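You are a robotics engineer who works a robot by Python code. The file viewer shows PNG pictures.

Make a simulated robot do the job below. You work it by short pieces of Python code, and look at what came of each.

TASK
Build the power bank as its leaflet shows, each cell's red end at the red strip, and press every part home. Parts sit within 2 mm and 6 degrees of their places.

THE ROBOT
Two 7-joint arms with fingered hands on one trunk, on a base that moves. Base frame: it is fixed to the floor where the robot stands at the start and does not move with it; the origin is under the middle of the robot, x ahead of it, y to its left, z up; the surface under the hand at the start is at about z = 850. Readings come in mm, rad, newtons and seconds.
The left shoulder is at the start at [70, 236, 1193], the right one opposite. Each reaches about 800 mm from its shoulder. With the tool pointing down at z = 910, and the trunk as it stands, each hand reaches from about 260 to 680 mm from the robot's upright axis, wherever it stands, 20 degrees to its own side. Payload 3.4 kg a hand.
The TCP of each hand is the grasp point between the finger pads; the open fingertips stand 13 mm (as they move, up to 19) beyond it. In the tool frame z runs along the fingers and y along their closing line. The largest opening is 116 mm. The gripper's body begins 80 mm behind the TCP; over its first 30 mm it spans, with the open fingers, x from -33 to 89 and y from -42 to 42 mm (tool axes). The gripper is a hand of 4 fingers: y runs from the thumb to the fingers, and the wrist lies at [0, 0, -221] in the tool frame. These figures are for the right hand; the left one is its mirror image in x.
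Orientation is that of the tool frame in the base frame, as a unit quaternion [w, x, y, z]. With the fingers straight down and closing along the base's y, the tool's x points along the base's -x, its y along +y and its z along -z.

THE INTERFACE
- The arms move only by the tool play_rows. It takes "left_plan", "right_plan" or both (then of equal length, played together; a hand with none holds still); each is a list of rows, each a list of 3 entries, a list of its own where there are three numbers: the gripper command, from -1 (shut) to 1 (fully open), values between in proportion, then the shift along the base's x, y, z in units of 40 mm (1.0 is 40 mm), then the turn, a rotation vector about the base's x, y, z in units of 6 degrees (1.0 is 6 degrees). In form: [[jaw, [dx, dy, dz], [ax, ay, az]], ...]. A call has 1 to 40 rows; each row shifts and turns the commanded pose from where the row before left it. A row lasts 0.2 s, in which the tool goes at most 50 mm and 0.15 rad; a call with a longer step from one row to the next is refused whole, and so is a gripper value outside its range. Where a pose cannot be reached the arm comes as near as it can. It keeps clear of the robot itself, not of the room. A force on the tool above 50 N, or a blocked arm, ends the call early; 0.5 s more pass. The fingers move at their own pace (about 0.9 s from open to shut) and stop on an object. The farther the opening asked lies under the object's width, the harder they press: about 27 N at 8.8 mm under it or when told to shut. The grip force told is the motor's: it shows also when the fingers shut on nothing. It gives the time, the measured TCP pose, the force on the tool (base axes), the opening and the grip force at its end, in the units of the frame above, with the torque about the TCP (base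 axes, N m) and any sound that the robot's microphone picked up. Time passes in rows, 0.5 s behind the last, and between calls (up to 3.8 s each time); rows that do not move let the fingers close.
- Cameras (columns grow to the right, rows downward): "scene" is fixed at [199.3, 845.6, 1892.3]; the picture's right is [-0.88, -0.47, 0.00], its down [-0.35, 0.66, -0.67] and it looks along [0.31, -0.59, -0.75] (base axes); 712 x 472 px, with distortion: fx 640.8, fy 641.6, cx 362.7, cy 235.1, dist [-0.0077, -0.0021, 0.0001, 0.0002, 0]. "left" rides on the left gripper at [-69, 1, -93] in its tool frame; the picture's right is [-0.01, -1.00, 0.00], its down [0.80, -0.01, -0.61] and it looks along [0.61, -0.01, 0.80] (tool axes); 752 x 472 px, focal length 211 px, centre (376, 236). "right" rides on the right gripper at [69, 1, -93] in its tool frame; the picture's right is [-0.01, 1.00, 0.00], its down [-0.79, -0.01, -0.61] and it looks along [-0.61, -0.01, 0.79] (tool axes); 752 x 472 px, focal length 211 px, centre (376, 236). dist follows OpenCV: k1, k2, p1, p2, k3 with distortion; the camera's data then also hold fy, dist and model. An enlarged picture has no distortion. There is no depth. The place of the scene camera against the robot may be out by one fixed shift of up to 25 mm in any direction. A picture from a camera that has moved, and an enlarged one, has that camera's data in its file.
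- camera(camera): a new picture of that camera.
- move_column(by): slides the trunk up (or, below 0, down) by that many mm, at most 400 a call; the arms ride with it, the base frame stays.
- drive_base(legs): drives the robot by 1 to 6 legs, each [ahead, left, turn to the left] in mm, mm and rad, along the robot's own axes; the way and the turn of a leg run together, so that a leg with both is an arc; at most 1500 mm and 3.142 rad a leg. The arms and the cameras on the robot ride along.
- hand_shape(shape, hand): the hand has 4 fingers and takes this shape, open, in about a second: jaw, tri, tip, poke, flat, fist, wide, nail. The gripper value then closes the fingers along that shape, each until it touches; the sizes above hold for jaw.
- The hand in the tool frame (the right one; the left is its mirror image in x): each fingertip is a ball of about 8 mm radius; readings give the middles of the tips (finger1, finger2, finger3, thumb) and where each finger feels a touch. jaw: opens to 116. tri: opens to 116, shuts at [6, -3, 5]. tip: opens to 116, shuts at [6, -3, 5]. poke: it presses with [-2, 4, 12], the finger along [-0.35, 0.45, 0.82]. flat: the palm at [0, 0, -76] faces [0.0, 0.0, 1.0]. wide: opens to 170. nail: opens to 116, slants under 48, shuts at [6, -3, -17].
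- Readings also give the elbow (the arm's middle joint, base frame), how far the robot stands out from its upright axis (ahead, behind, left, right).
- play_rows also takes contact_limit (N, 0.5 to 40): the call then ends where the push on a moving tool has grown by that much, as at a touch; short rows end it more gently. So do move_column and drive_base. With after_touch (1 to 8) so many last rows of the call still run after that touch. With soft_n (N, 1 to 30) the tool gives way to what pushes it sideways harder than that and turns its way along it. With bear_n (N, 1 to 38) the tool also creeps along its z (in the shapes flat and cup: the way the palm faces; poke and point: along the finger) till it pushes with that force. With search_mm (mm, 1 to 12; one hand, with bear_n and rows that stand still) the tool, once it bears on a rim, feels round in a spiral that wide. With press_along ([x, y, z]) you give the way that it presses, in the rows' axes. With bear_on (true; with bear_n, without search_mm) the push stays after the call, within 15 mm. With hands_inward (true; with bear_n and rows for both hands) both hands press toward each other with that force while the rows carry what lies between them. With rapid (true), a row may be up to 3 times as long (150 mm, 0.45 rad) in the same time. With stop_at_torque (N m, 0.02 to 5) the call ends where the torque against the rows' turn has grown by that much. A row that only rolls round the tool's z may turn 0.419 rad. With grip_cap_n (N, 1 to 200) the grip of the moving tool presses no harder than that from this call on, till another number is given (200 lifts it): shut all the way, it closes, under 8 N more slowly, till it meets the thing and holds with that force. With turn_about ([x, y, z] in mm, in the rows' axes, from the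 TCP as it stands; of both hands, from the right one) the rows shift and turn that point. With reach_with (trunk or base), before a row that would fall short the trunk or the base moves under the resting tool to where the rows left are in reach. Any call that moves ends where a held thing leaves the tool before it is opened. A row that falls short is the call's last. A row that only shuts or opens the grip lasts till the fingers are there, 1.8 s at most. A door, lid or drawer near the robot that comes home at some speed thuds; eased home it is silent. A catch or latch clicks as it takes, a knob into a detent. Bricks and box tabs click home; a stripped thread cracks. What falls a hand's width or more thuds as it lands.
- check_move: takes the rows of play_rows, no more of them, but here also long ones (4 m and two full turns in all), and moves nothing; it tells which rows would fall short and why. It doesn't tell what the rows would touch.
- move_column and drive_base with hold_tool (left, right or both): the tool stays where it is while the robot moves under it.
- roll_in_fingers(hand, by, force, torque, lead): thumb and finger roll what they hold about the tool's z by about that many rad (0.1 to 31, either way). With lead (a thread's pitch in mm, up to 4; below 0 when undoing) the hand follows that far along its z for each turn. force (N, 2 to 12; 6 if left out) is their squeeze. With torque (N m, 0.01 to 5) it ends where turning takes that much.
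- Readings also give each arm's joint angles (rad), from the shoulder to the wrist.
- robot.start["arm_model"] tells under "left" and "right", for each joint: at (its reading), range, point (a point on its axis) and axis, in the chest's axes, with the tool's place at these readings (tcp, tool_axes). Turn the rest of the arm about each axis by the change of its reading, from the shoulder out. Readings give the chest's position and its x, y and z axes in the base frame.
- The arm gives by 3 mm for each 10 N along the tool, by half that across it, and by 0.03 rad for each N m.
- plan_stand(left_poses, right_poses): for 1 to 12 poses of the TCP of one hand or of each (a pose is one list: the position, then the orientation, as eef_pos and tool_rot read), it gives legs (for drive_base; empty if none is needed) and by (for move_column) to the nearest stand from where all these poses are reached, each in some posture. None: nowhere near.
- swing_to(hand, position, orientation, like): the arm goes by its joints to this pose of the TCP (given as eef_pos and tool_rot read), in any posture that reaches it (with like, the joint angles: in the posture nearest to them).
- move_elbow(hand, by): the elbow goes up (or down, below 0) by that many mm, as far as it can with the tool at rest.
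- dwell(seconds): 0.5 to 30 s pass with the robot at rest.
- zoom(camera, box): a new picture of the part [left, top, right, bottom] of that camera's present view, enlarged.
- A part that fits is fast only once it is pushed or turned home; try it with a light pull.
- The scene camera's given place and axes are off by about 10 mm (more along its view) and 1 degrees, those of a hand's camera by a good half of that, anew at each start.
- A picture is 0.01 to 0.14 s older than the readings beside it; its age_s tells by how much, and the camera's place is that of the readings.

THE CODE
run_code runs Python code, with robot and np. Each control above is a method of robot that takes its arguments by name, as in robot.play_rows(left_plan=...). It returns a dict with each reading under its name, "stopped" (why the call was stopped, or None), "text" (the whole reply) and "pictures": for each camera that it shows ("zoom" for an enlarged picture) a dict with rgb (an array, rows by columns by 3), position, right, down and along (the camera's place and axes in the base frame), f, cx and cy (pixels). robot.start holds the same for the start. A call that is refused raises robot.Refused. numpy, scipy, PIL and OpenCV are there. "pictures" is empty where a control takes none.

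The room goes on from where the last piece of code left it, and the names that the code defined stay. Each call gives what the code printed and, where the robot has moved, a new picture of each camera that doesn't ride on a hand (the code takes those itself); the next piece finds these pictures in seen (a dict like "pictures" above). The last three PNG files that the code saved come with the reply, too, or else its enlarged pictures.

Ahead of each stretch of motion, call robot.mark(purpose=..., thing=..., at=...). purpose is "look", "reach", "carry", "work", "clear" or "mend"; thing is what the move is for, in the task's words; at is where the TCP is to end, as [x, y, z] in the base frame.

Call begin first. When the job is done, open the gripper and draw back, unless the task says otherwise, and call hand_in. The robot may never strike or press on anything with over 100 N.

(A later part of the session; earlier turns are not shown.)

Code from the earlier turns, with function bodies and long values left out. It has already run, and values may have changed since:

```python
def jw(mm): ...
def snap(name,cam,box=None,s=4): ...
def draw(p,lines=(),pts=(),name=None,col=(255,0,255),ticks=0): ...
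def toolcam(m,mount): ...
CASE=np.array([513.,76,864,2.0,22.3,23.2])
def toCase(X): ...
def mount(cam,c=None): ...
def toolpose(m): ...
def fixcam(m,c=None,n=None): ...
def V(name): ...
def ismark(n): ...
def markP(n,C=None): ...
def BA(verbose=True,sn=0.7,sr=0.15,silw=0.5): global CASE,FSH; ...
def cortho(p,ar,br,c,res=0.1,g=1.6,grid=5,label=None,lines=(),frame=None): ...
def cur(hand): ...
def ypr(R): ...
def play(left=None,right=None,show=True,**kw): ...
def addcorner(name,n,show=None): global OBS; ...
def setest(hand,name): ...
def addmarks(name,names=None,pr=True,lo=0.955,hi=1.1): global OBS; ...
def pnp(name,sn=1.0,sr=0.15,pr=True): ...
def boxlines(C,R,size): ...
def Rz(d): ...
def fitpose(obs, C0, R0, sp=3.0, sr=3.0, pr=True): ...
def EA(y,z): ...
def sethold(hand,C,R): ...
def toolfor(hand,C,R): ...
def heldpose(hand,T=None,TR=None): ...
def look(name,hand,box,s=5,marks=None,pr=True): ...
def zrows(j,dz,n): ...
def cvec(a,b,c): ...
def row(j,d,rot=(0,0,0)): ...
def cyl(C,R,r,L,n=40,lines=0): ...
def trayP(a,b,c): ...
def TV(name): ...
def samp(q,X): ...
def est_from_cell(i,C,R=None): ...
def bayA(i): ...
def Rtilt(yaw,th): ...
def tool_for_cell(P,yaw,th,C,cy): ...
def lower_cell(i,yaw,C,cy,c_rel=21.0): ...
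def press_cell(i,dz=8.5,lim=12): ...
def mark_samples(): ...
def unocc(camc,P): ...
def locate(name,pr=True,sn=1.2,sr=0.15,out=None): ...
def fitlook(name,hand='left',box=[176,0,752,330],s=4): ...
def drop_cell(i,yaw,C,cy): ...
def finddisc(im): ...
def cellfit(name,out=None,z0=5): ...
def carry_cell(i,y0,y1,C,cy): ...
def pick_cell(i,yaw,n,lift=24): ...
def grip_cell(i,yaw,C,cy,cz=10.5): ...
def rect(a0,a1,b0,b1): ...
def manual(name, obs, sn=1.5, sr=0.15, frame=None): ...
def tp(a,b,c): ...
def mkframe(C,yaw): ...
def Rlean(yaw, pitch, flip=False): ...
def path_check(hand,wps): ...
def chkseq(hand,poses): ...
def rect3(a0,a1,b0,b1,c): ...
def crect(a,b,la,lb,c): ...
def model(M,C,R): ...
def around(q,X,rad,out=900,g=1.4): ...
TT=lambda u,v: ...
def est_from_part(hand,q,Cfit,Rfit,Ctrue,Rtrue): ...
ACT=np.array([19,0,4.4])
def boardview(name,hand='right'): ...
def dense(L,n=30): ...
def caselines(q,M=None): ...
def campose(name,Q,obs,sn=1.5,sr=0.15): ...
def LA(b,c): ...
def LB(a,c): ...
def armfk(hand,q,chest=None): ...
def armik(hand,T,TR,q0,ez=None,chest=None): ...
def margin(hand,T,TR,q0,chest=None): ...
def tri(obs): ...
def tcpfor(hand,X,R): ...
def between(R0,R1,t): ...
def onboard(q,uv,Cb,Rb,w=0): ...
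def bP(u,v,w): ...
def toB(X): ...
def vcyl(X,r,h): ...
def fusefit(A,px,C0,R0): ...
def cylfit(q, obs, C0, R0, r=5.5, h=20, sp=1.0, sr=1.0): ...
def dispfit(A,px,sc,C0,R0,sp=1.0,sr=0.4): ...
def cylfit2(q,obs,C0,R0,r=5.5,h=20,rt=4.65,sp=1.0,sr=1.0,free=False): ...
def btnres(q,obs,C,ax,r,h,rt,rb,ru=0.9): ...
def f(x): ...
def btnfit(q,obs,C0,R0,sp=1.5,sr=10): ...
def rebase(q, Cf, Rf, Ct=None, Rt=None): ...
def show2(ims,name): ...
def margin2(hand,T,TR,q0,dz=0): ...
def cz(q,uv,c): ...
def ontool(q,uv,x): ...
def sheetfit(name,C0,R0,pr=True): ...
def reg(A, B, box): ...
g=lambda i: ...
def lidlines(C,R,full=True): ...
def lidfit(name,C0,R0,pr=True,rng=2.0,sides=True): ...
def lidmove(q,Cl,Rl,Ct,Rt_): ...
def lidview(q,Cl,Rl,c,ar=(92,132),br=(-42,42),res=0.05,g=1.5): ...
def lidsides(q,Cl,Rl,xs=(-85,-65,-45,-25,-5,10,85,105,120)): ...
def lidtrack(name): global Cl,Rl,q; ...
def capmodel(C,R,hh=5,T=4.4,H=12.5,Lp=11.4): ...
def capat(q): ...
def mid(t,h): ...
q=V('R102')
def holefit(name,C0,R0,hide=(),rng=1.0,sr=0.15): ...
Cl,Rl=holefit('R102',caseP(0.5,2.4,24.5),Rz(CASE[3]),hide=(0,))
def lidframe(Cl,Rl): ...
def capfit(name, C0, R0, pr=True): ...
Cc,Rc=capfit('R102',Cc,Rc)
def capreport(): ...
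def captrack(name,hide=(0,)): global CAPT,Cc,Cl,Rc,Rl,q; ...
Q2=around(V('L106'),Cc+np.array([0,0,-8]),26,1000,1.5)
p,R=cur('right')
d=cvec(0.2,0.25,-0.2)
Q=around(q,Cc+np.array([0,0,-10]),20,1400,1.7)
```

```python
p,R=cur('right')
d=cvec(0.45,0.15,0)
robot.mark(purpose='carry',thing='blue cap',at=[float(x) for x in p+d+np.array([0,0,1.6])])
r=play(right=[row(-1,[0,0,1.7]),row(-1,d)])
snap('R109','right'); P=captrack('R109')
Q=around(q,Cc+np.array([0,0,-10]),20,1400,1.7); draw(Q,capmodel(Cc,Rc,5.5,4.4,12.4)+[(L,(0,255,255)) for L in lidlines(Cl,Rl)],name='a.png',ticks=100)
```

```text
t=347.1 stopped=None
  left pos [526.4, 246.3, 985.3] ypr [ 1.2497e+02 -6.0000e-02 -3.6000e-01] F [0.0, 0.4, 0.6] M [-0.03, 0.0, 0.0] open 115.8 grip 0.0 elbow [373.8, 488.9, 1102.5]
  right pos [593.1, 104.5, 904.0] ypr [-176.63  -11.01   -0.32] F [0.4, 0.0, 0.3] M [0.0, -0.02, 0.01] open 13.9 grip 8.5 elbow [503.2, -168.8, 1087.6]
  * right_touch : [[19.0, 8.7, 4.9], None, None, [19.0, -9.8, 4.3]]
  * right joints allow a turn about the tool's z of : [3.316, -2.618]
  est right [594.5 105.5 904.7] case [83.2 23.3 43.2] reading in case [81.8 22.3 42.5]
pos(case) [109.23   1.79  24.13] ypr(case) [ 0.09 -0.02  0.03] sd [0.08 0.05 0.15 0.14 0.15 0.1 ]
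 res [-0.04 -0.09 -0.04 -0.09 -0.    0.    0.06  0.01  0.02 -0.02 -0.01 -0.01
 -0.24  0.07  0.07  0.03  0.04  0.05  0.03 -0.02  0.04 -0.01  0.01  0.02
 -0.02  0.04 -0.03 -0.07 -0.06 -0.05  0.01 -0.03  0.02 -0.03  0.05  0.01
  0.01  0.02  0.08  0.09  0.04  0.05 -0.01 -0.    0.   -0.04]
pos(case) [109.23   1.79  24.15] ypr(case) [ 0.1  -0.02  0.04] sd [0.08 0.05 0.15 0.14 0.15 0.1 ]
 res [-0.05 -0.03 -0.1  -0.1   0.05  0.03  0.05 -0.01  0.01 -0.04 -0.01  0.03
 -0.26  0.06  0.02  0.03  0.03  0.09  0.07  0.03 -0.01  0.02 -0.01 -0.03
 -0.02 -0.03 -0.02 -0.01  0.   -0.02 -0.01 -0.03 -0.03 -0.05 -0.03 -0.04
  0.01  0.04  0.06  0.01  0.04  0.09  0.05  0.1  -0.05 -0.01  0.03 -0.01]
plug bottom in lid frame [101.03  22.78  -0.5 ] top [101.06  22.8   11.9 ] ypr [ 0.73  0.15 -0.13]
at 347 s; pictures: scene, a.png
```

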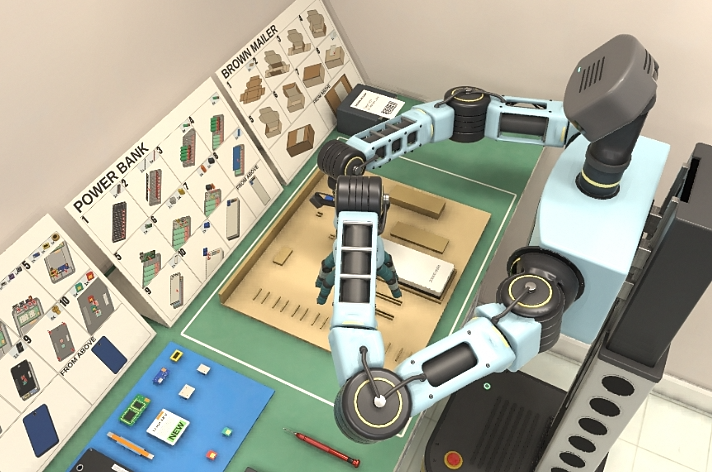

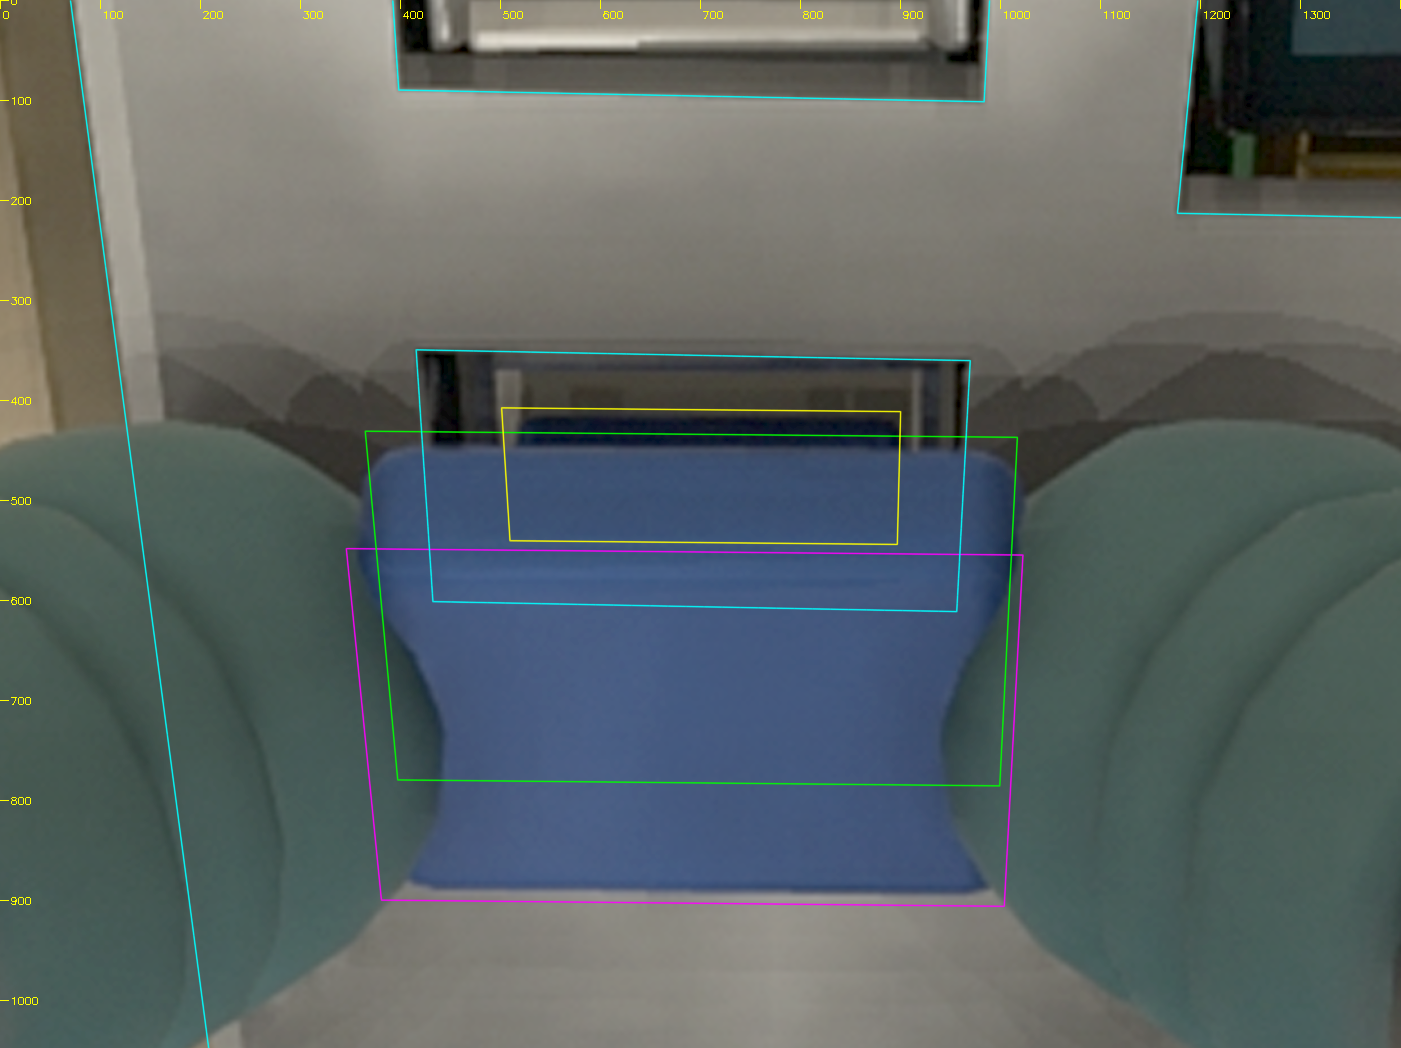

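```python
p,R=cur('right')
d=cvec(0.5,-0.1,0)
robot.mark(purpose='carry',thing='blue cap',at=[float(x) for x in p+d+np.array([0,0,0.9])])
r=play(right=[row(-1,[0,0,0.9]),row(-1,d)])
snap('R110','right'); P=captrack('R110')
Q=around(q,Cc+np.array([0,0,-10]),20,1400,1.7); draw(Q,capmodel(Cc,Rc,5.5,4.4,12.4)+[(L,(0,255,255)) for L in lidlines(Cl,Rl)],name='a.png',ticks=100)
```

```text
t=347.6 stopped=None
  left pos [526.4, 246.3, 985.4] ypr [ 1.2497e+02 -6.0000e-02 -3.6000e-01] F [0.9, 0.3, -0.2] M [-0.02, -0.04, -0.05] open 115.8 grip 0.0 elbow [373.8, 488.9, 1102.5]
  right pos [595.5, 105.5, 905.3] ypr [-176.5   -11.24   -0.46] F [0.5, 0.2, 1.0] M [-0.01, 0.01, -0.03] open 13.8 grip 8.3 elbow [503.2, -168.8, 1087.6]
  * right_touch : [[19.3, 9.4, 4.0], None, None, [18.9, -9.5, 4.4]]
  * right joints allow a turn about the tool's z of : [3.316, -2.618]
  est right [595.  105.4 905.6] case [83.7 23.2 44.1] reading in case [84.2 23.2 43.8]
pos(case) [110.15   1.39  24.73] ypr(case) [ 0.05 -0.01 -0.  ] sd [0.09 0.05 0.17 0.13 0.15 0.09]
 res [-0.01 -0.07 -0.01 -0.01 -0.03  0.03  0.03  0.03 -0.02 -0.02 -0.02 -0.01
 -0.27  0.08  0.08  0.04  0.16  0.17  0.17  0.17  0.06  0.06  0.01  0.07
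 -0.03 -0.02 -0.02  0.03 -0.01 -0.01 -0.05  0.    0.12  0.12  0.12  0.12
 -2.21 -2.21 -2.21 -2.21  0.05  0.05  0.05  0.01 -0.02  0.03 -0.02  0.04]
pos(case) [110.31   1.39  25.07] ypr(case) [ 0.05 -0.01  0.02] sd [0.08 0.05 0.15 0.13 0.15 0.09]
 res [-0.1  -0.08 -0.06 -0.06  0.03  0.03  0.04  0.04 -0.04 -0.    0.03 -0.03
 -0.24  0.1   0.05  0.07  0.    0.07  0.07  0.06 -0.01  0.01 -0.01 -0.
 -0.01 -0.02 -0.01  0.01 -0.01 -0.04 -0.03 -0.04 -0.01 -0.01 -0.04 -0.02
  0.01  0.04  0.01 -0.02  0.06  0.08  0.07  0.01  0.01 -0.02  0.02 -0.05]
plug bottom in lid frame [101.6   22.66   0.85] top [101.77  22.71  13.25] ypr [ 0.93  0.78 -0.23]
at 348 s; pictures: scene, a.png
```

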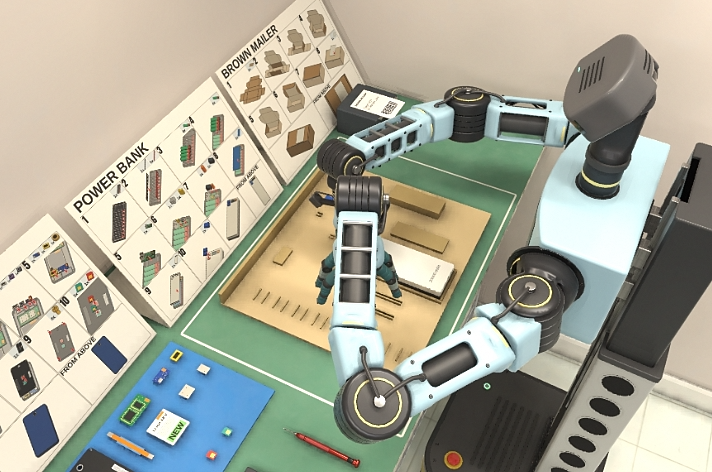

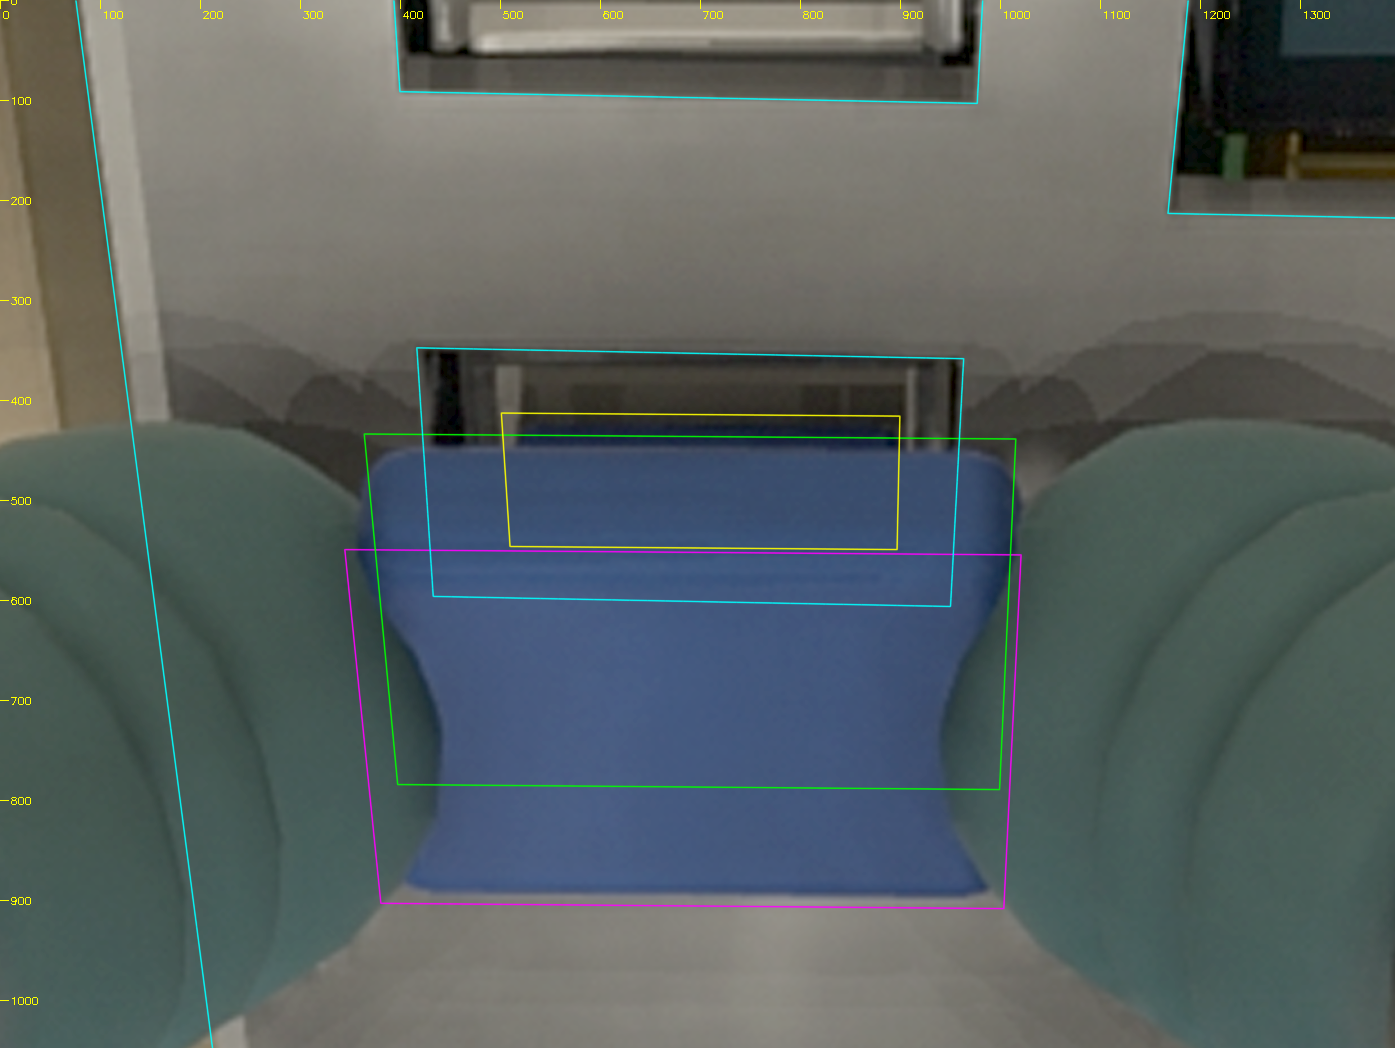

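```python
p,R=cur('right')
robot.mark(purpose='carry',thing='blue cap',at=[float(x) for x in p+np.array([0,0,-1.6])])
r=play(right=zrows(-1,-2.0,3))
snap('R111','right'); P=captrack('R111')
Q=around(q,Cc+np.array([0,0,-10]),20,1400,1.7); draw(Q,capmodel(Cc,Rc,5.5,4.4,12.4)+[(L,(0,255,255)) for L in lidlines(Cl,Rl)],name='a.png',ticks=100)
```

```text
t=348.5 stopped=None
  left pos [526.4, 246.3, 985.4] ypr [ 1.2497e+02 -6.0000e-02 -3.6000e-01] F [0.3, 0.4, -0.1] M [-0.01, -0.02, 0.0] open 115.8 grip 0.1 elbow [373.8, 488.9, 1102.5]
  right pos [594.8, 104.5, 902.9] ypr [-176.5   -11.24   -0.46] F [1.0, 0.8, 1.7] M [0.01, -0.06, 0.03] open 13.9 grip 8.1 elbow [503.2, -168.8, 1087.6]
  * right_touch : [[18.3, 8.9, 5.5], None, None, [18.5, -10.4, 6.9]]
  * right joints allow a turn about the tool's z of : [3.316, -2.618]
  est right [595.  105.4 903.6] case [83.7 23.2 42.1] reading in case [83.5 22.2 41.4]
pos(case) [109.65   1.64  23.12] ypr(case) [0.   0.01 0.01] sd [0.08 0.05 0.16 0.13 0.15 0.09]
 res [-0.06 -0.06 -0.06 -0.06  0.01  0.07  0.07  0.01  0.06  0.01  0.01  0.06
 -0.14  0.12  0.07  0.07  2.31  2.31 -0.01 -0.01 -0.06 -0.01  0.01 -0.04
  0.01 -1.78 -0.03 -0.03 -0.03 -0.03 -0.06 -0.06 -0.06 -0.06 -0.05 -0.05
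 -0.05 -0.05  0.07  0.07  0.07  0.02  0.    0.   -0.05  0.  ]
pos(case) [109.63   1.65  23.04] ypr(case) [-0.03 -0.01 -0.01] sd [0.08 0.05 0.15 0.13 0.15 0.09]
 res [-0.05 -0.03 -0.01 -0.09  0.06  0.    0.04  0.    0.01 -0.06 -0.01  0.02
  0.02  0.06  0.08  0.03  0.07  0.03  0.03  0.01  0.01 -0.06  0.01  0.01
  0.02  0.02 -0.06 -0.05 -0.03 -0.06 -0.07 -0.01 -0.03 -0.03 -0.   -0.
  0.    0.    0.03  0.    0.01  0.06  0.01  0.07 -0.04  0.01 -0.02 -0.01]
plug bottom in lid frame [101.56  22.55  -0.6 ] top [102.04  22.63  11.79] ypr [ 0.96  2.24 -0.3 ]
at 348 s; pictures: scene, a.png
```

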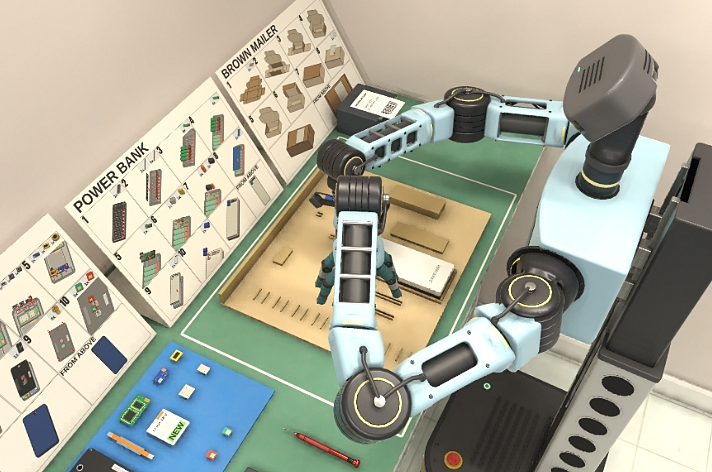

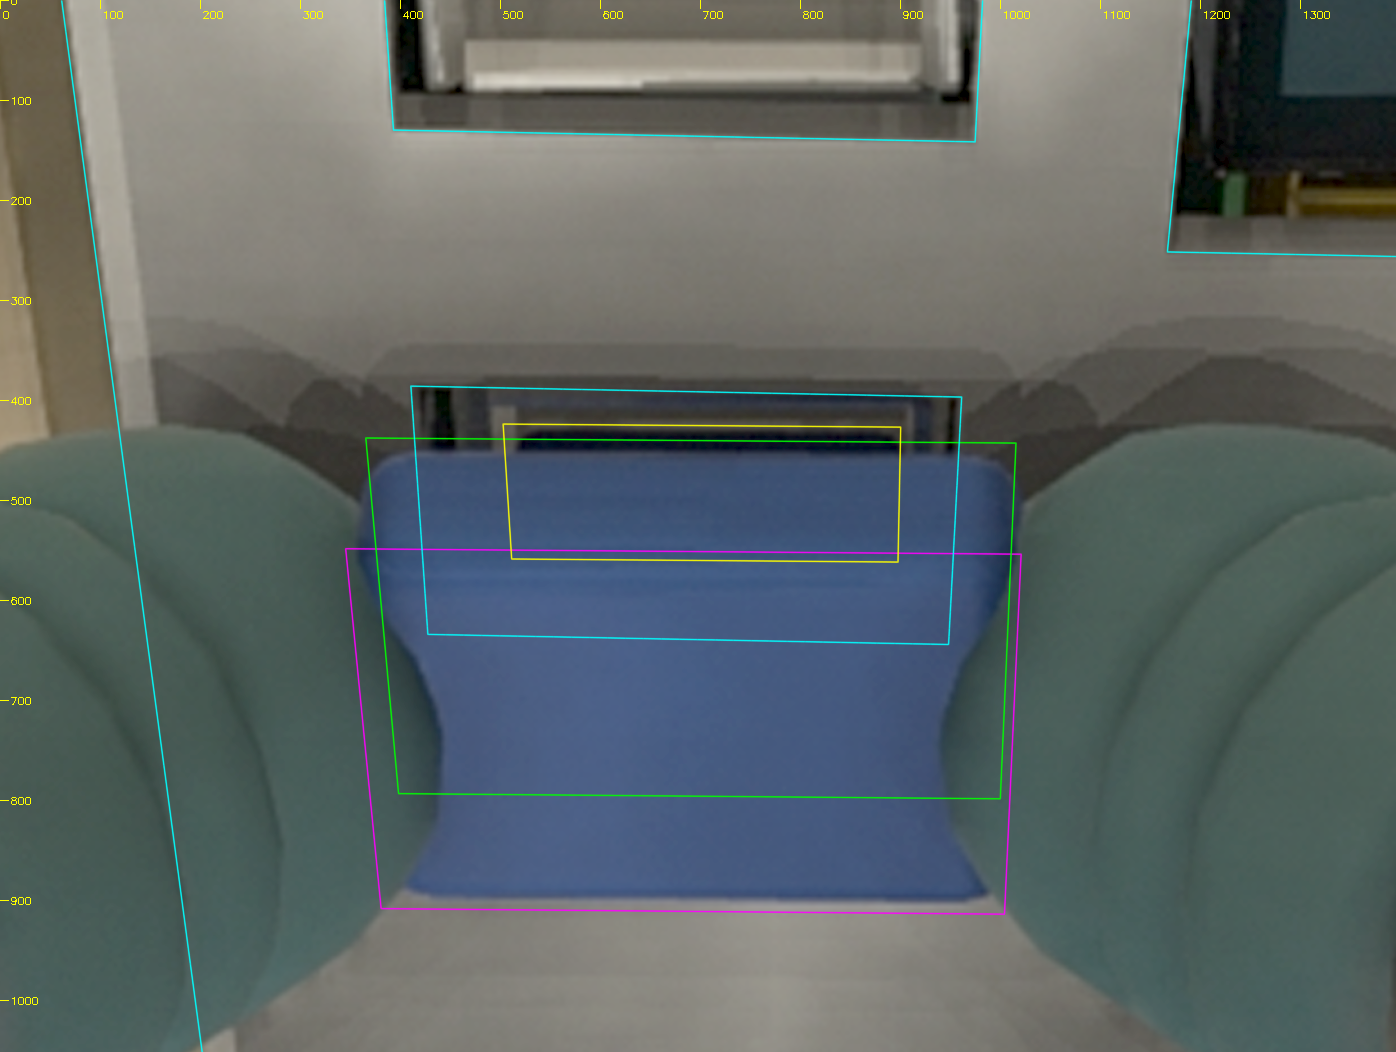

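```python
p,R=cur('right')
robot.mark(purpose='carry',thing='blue cap',at=[float(x) for x in p])
r=play(right=[row(jw(13),[0,0,0]),row(jw(17),[0,0,0]),row(jw(21),[0,0,0.3]),row(jw(25),[0,0,0.5])])
snap('R112','right'); snap('L112','left'); q=V('R112')
Cl,Rl=holefit('R112',Cl,Rz(CASE[3]),hide=(0,),rng=2.2); Cl,Rl=holefit('R112',Cl,Rz(CASE[3]),hide=(0,),rng=0.7)
Cs_=Cl+Rl.apply([101.2,22.65,5.5]); Rs_=Rz(CASE[3]+1)
Q=around(q,Cs_,22,1400,1.7); draw(Q,capmodel(Cs_,Rs_,5.5,4.4,12.4)[:2]+[(L,(0,255,255)) for L in lidlines(Cl,Rl)],name='a.png',ticks=100)
Q2=around(V('L112'),Cs_,26,1000,1.5); draw(Q2,name='b.png',ticks=100)
```

```text
t=350.3 stopped=None
  left pos [526.4, 246.3, 985.4] ypr [ 1.2497e+02 -6.0000e-02 -3.6000e-01] F [0.0, 0.4, -0.1] M [0.03, 0.02, -0.02] open 115.8 grip 0.0 elbow [373.8, 488.9, 1102.5]
  right pos [594.8, 104.3, 903.4] ypr [-176.5   -11.24   -0.46] F [-0.2, -0.5, 0.1] M [-0.03, 0.01, -0.02] open 25.2 grip 0.0 elbow [503.2, -168.8, 1087.6]
  * right joints allow a turn about the tool's z of : [3.316, -2.618]
  est right [595.  105.4 904.4] case [83.7 23.2 42.9] reading in case [83.5 22.  41.9]
pos(case) [109.63   1.63  23.08] ypr(case) [-0.01 -0.02 -0.02] sd [0.08 0.05 0.15 0.13 0.15 0.09]
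 res [-0.13 -0.07 -0.07 -0.08  0.04  0.04  0.04  0.04  0.02  0.02  0.02  0.01
 -0.24  0.06  0.06  0.06  0.07  0.07  0.06  0.06  0.03 -0.02 -0.02 -0.02
 -0.02 -0.02 -0.02  0.02 -0.03 -0.03 -0.03 -0.03  0.   -0.05 -0.05  0.
  0.01  0.01  0.01  0.01  0.08  0.03  0.08  0.03 -0.02 -0.02 -0.02 -0.03]
pos(case) [109.64   1.65  23.1 ] ypr(case) [-0.02  0.   -0.01] sd [0.08 0.05 0.15 0.13 0.15 0.09]
 res [-0.12 -0.04 -0.09 -0.09  0.02  0.04  0.04  0.06 -0.03 -0.    0.03 -0.02
 -0.    0.03  0.07  0.01  0.05  0.03  0.04  0.03  0.03 -0.04  0.03  0.03
 -0.03 -0.03 -0.02 -0.01 -0.01 -0.01 -0.01 -0.02 -0.01 -0.03 -0.05 -0.03
  0.06 -0.01  0.04  0.01  0.05  0.    0.06  0.   -0.05 -0.02  0.03 -0.02]
at 350 s; pictures: scene, a.png, b.png
```

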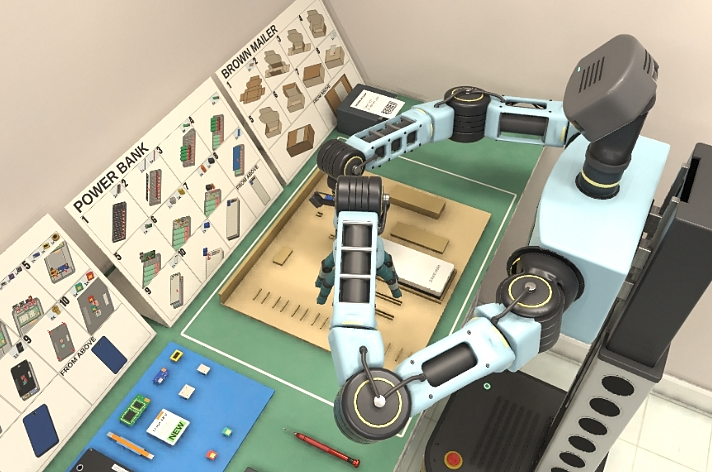

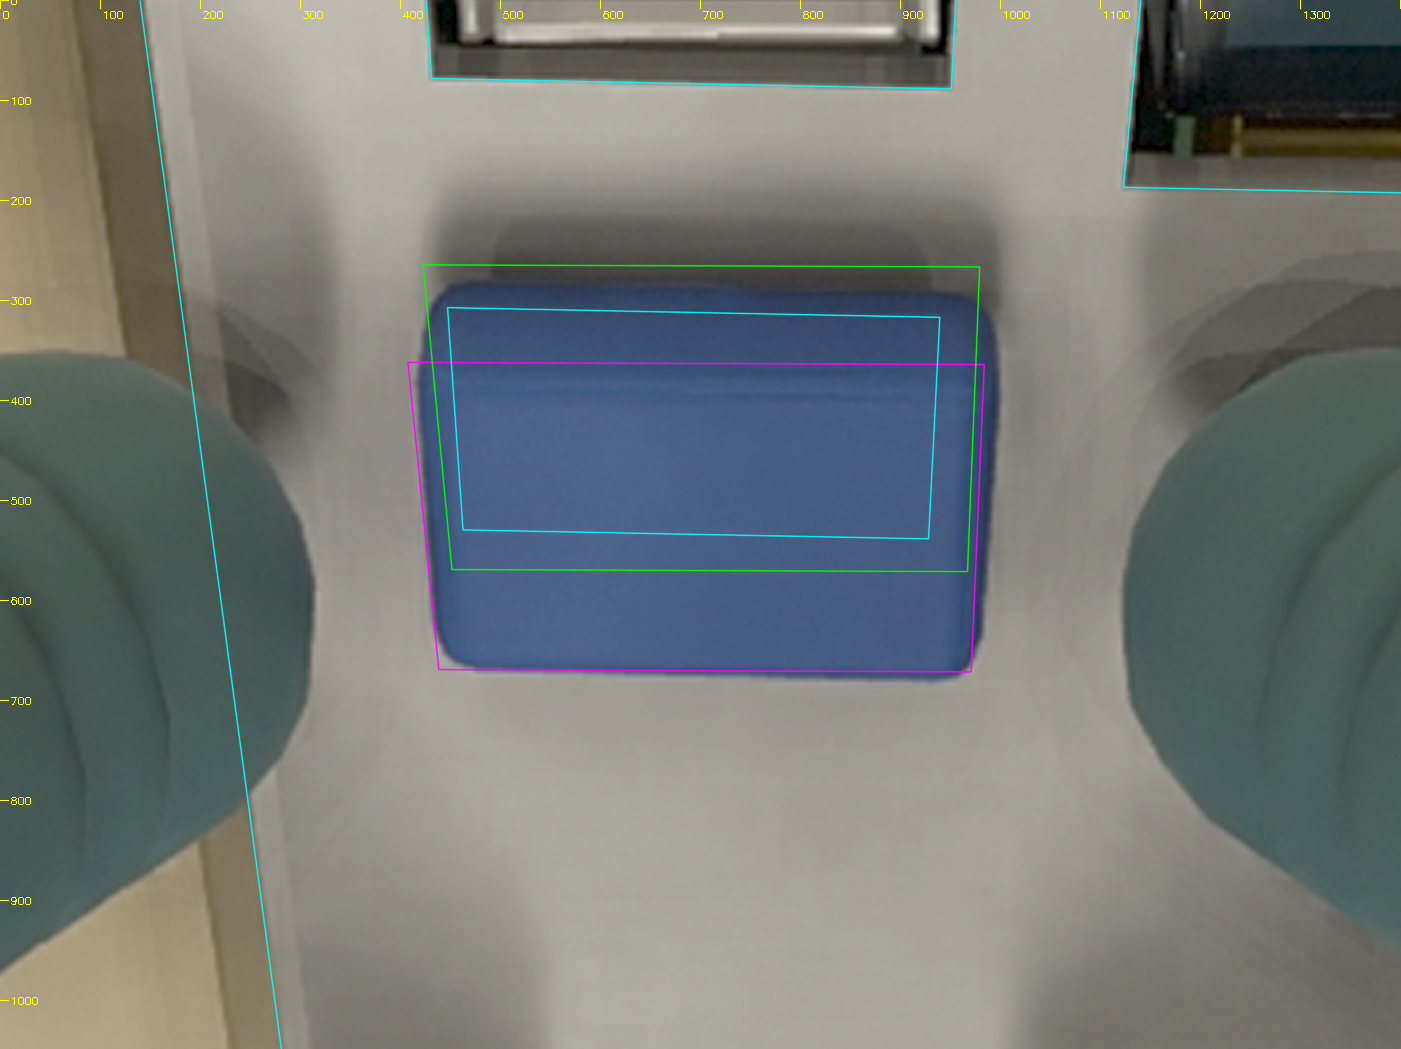

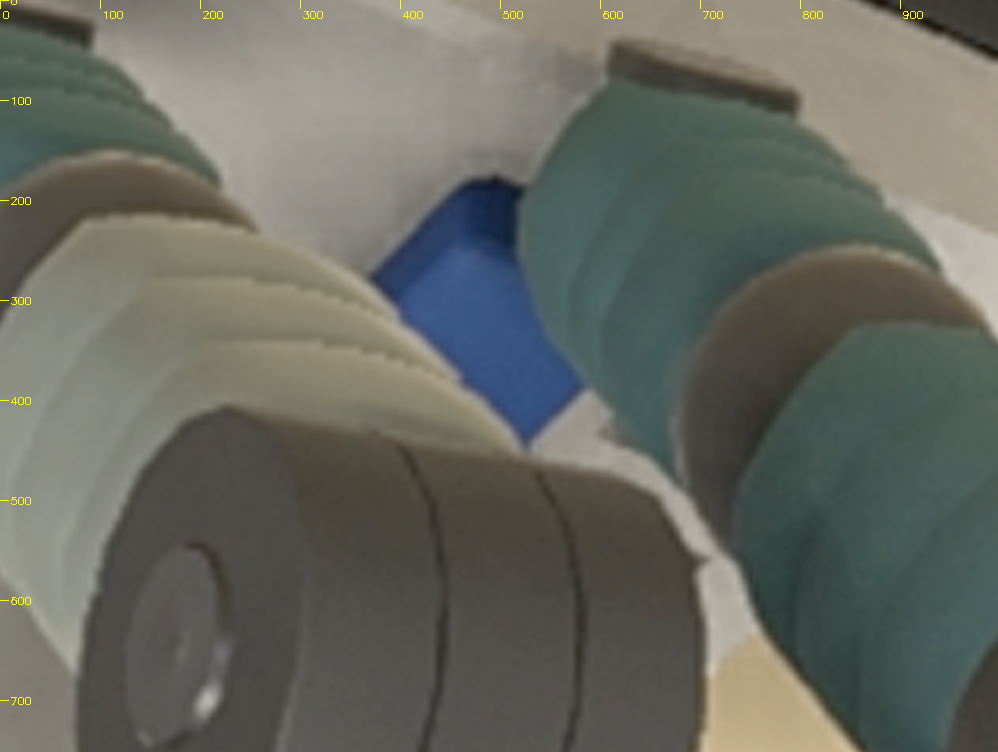

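```python
p,R=cur('right')
A=Rl.inv().apply(q['T']+q['TR'].apply(ACT)-Cl); print(A)
d=cvec(101.1-A[0],22.3-A[1],0)
robot.mark(purpose='work',thing='blue cap',at=[float(x) for x in p+d])
r=play(right=[row(jw(25),d*0.5+[0,0,4]),row(jw(18),d*0.5+[0,0,4]),row(jw(8),[0,0,0.5]),row(-1,[0,0,0])],grip_cap_n=6)
r=play(right=zrows(-1,-12,9),contact_limit=8)
snap('R113','right'); snap('L113','left'); q=V('R113')
Cl,Rl=holefit('R113',Cl,Rz(CASE[3]),hide=(0,),rng=2.2); Cl,Rl=holefit('R113',Cl,Rz(CASE[3]),hide=(0,),rng=0.7)
print(Rl.inv().apply(q['T']+q['TR'].apply(ACT)-Cl))
Cs_=Cl+Rl.apply([101.2,22.65,5.5]); Rs_=Rz(CASE[3]+1)
Q=around(q,Cs_,22,1400,1.7); draw(Q,capmodel(Cs_,Rs_,5.5,4.4,12.4)[:2]+[(L,(0,255,255)) for L in lidlines(Cl,Rl)],name='a.png',ticks=100)
```

```text
[101.43468271  21.88675181  10.29976544]
t=352.9 stopped=None
  left pos [526.4, 246.3, 985.4] ypr [ 1.2497e+02 -6.0000e-02 -3.6000e-01] F [-0.5, 0.0, 0.3] M [0.01, -0.02, 0.03] open 115.8 grip 0.0 elbow [373.8, 488.9, 1102.5]
  right pos [593.7, 104.6, 912.2] ypr [-176.5   -11.24   -0.46] F [0.2, -0.5, 0.2] M [0.01, 0.0, -0.01] open 0.0 grip 6.0 elbow [502.8, -170.8, 1094.6]
  * right joints allow a turn about the tool's z of : [3.316, -2.618]
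  est right [594.7 105.8 912.9] case [83.4 23.6 51.4] reading in case [82.4 22.4 50.7]
t=354.8 stopped=stopped in row 7 (right hand): the force on the tool changed by as much as was asked; the commanded pose now lies on the row's line, as far along as the tool got
  left pos [526.4, 246.3, 985.3] ypr [ 1.2497e+02 -6.0000e-02 -3.6000e-01] F [0.2, -0.8, -0.2] M [0.0, -0.01, -0.02] open 115.8 grip 0.1 elbow [373.8, 488.9, 1102.5]
  right pos [594.5, 104.6, 909.9] ypr [-176.64  -10.79   -0.2 ] F [-0.3, -0.8, 2.3] M [-0.04, -0.07, -0.02] open 0.0 grip 5.5 elbow [501.8, -170.0, 1094.7]
  * right joints allow a turn about the tool's z of : [3.316, -2.618]
  * stopped in row 7 (right hand) : the force on the tool changed by as much as was asked; the commanded pose now lies on the row's line, as far along as the tool got
  est right [594.5 104.6 909.9] case [83.2 22.3 48.4] reading in case [83.2 22.3 48.4]
pos(case) [108.59   2.07  24.57] ypr(case) [-0.01 -0.01  0.01] sd [0.08 0.05 0.17 0.14 0.15 0.09]
 res [-0.12 -0.18 -0.12  1.39  0.05  0.04 -0.01 -0.03 -0.03 -0.03 -0.03  0.06
  0.06  0.06  0.01  0.03  0.03  0.03  0.03  0.02 -0.04 -0.04 -0.04 -0.04
 -0.04  0.01  0.01 -0.03 -0.08 -0.03 -0.03 -0.02 -0.02 -0.02 -0.02  0.05
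 -0.   -0.   -0.    0.05  0.05  0.05  0.05 -0.01 -0.01 -0.01 -0.01]
pos(case) [108.62   2.1   24.63] ypr(case) [-0.01  0.   -0.02] sd [0.08 0.05 0.16 0.14 0.15 0.09]
 res [-0.1  -0.09 -0.16 -0.12  0.1   0.03  0.03  0.12  0.   -0.05  0.   -0.05
  0.08  0.09  0.06 -0.01  0.08  0.03  0.08  0.03  0.03 -0.02 -0.04 -0.
 -0.06 -0.05 -0.02 -0.01 -0.03 -0.03 -0.01 -0.02 -0.03 -0.06 -0.03 -0.05
  0.06  0.06  0.06 -0.01  0.02  0.07  0.02  0.08 -0.04 -0.01 -0.04 -0.01]
[101.53135909  21.98485163  15.70696136]
at 355 s; pictures: scene, a.png
```

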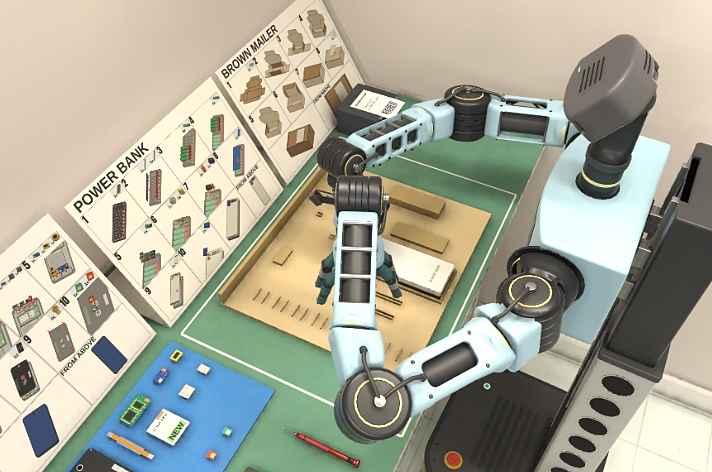

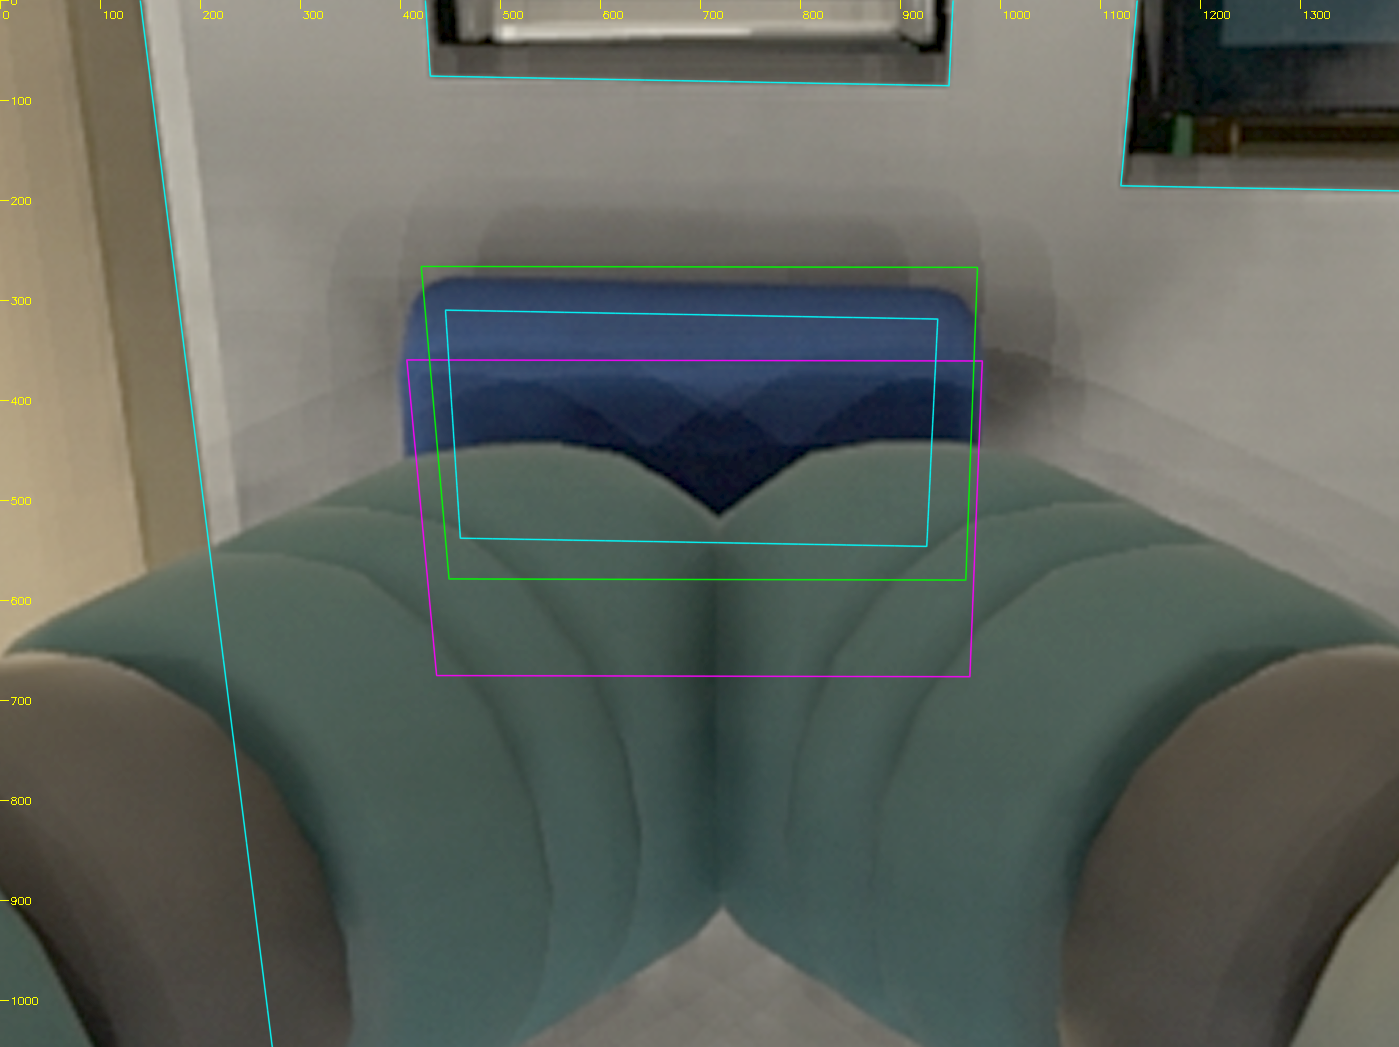

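```python
p,R=cur('right')
robot.mark(purpose='work',thing='blue cap',at=[float(x) for x in p+np.array([0,0,-0.5])])
r=play(right=[row(-1,[0,0,-1.6]),row(-1,[0,0,-1.6]),row(-1,[0,0,0]),row(-1,[0,0,0])])
snap('R114','right'); snap('L114','left'); q=V('R114')
Cl,Rl=holefit('R114',Cl,Rz(CASE[3]),hide=(0,),rng=2.2); Cl,Rl=holefit('R114',Cl,Rz(CASE[3]),hide=(0,),rng=0.7)
print(Rl.inv().apply(q['T']+q['TR'].apply(ACT)-Cl))
Cs_=Cl+Rl.apply([101.1,23,5.5]); Rs_=Rz(CASE[3])
Q=around(q,Cs_,22,1400,1.7); draw(Q,capmodel(Cs_,Rs_,5.5,4.4,12.4)[:2]+[(L,(0,255,255)) for L in lidlines(Cl,Rl)],name='a.png',ticks=100)
```

```text
t=355.6 stopped=None
  left pos [526.3, 245.6, 986.5] ypr [ 1.2497e+02 -6.0000e-02 -3.6000e-01] F [-0.3, 0.4, -1.1] M [0.0, -0.03, -0.01] open 115.8 grip 0.1 elbow [373.8, 488.9, 1102.5]
  right pos [594.7, 104.5, 909.5] ypr [-176.53  -10.67   -0.21] F [-0.5, -0.4, 8.7] M [0.0, -0.13, -0.01] open 0.0 grip 5.8 elbow [501.8, -170.0, 1094.7]
  * left_mean force : [0.31, 0.1, 0.02]
  * right_mean force : [-0.55, -0.66, 8.3]
  * right joints allow a turn about the tool's z of : [3.316, -2.618]
  est right [594.5 104.6 906.7] case [83.2 22.3 45.2] reading in case [83.4 22.2 48. ]
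pos(case) [109.49   1.67  24.57] ypr(case) [-0.01  0.   -0.03] sd [0.09 0.05 0.18 0.14 0.15 0.09]
 res [-0.02 -0.02 -0.07 -0.07  0.03  0.03  0.03  0.03  0.02 -0.03 -0.03 -0.04
  0.13  0.02  0.02  0.02  0.16  0.16  0.16  0.16  0.1   0.04  0.04  0.1
 -0.02 -0.02 -0.02 -0.03 -0.01 -0.02 -0.02 -0.02  0.16  0.11  0.11  0.11
 -2.18 -2.18 -2.18 -2.18  0.04  0.04 -0.01  0.03 -0.01 -0.01 -0.01 -0.01]
pos(case) [109.61   1.64  24.86] ypr(case) [ 0.   -0.02 -0.01] sd [0.08 0.05 0.16 0.14 0.15 0.09]
 res [-0.08 -0.15 -0.11 -0.1   0.05  0.05  0.03  0.05  0.03 -0.04  0.01 -0.05
  0.09  0.01  0.06 -0.01  0.02  0.06  0.02  0.07  0.04  0.01 -0.01  0.03
  0.    0.    0.02  0.02 -0.05 -0.06 -0.05 -0.06 -0.   -0.03 -0.   -0.02
  0.    0.02  0.    0.03  0.08  0.03 -0.01  0.05 -0.05 -0.01  0.04 -0.03]
[101.64005298  21.90493346  15.46103423]
at 356 s; pictures: scene, a.png
```

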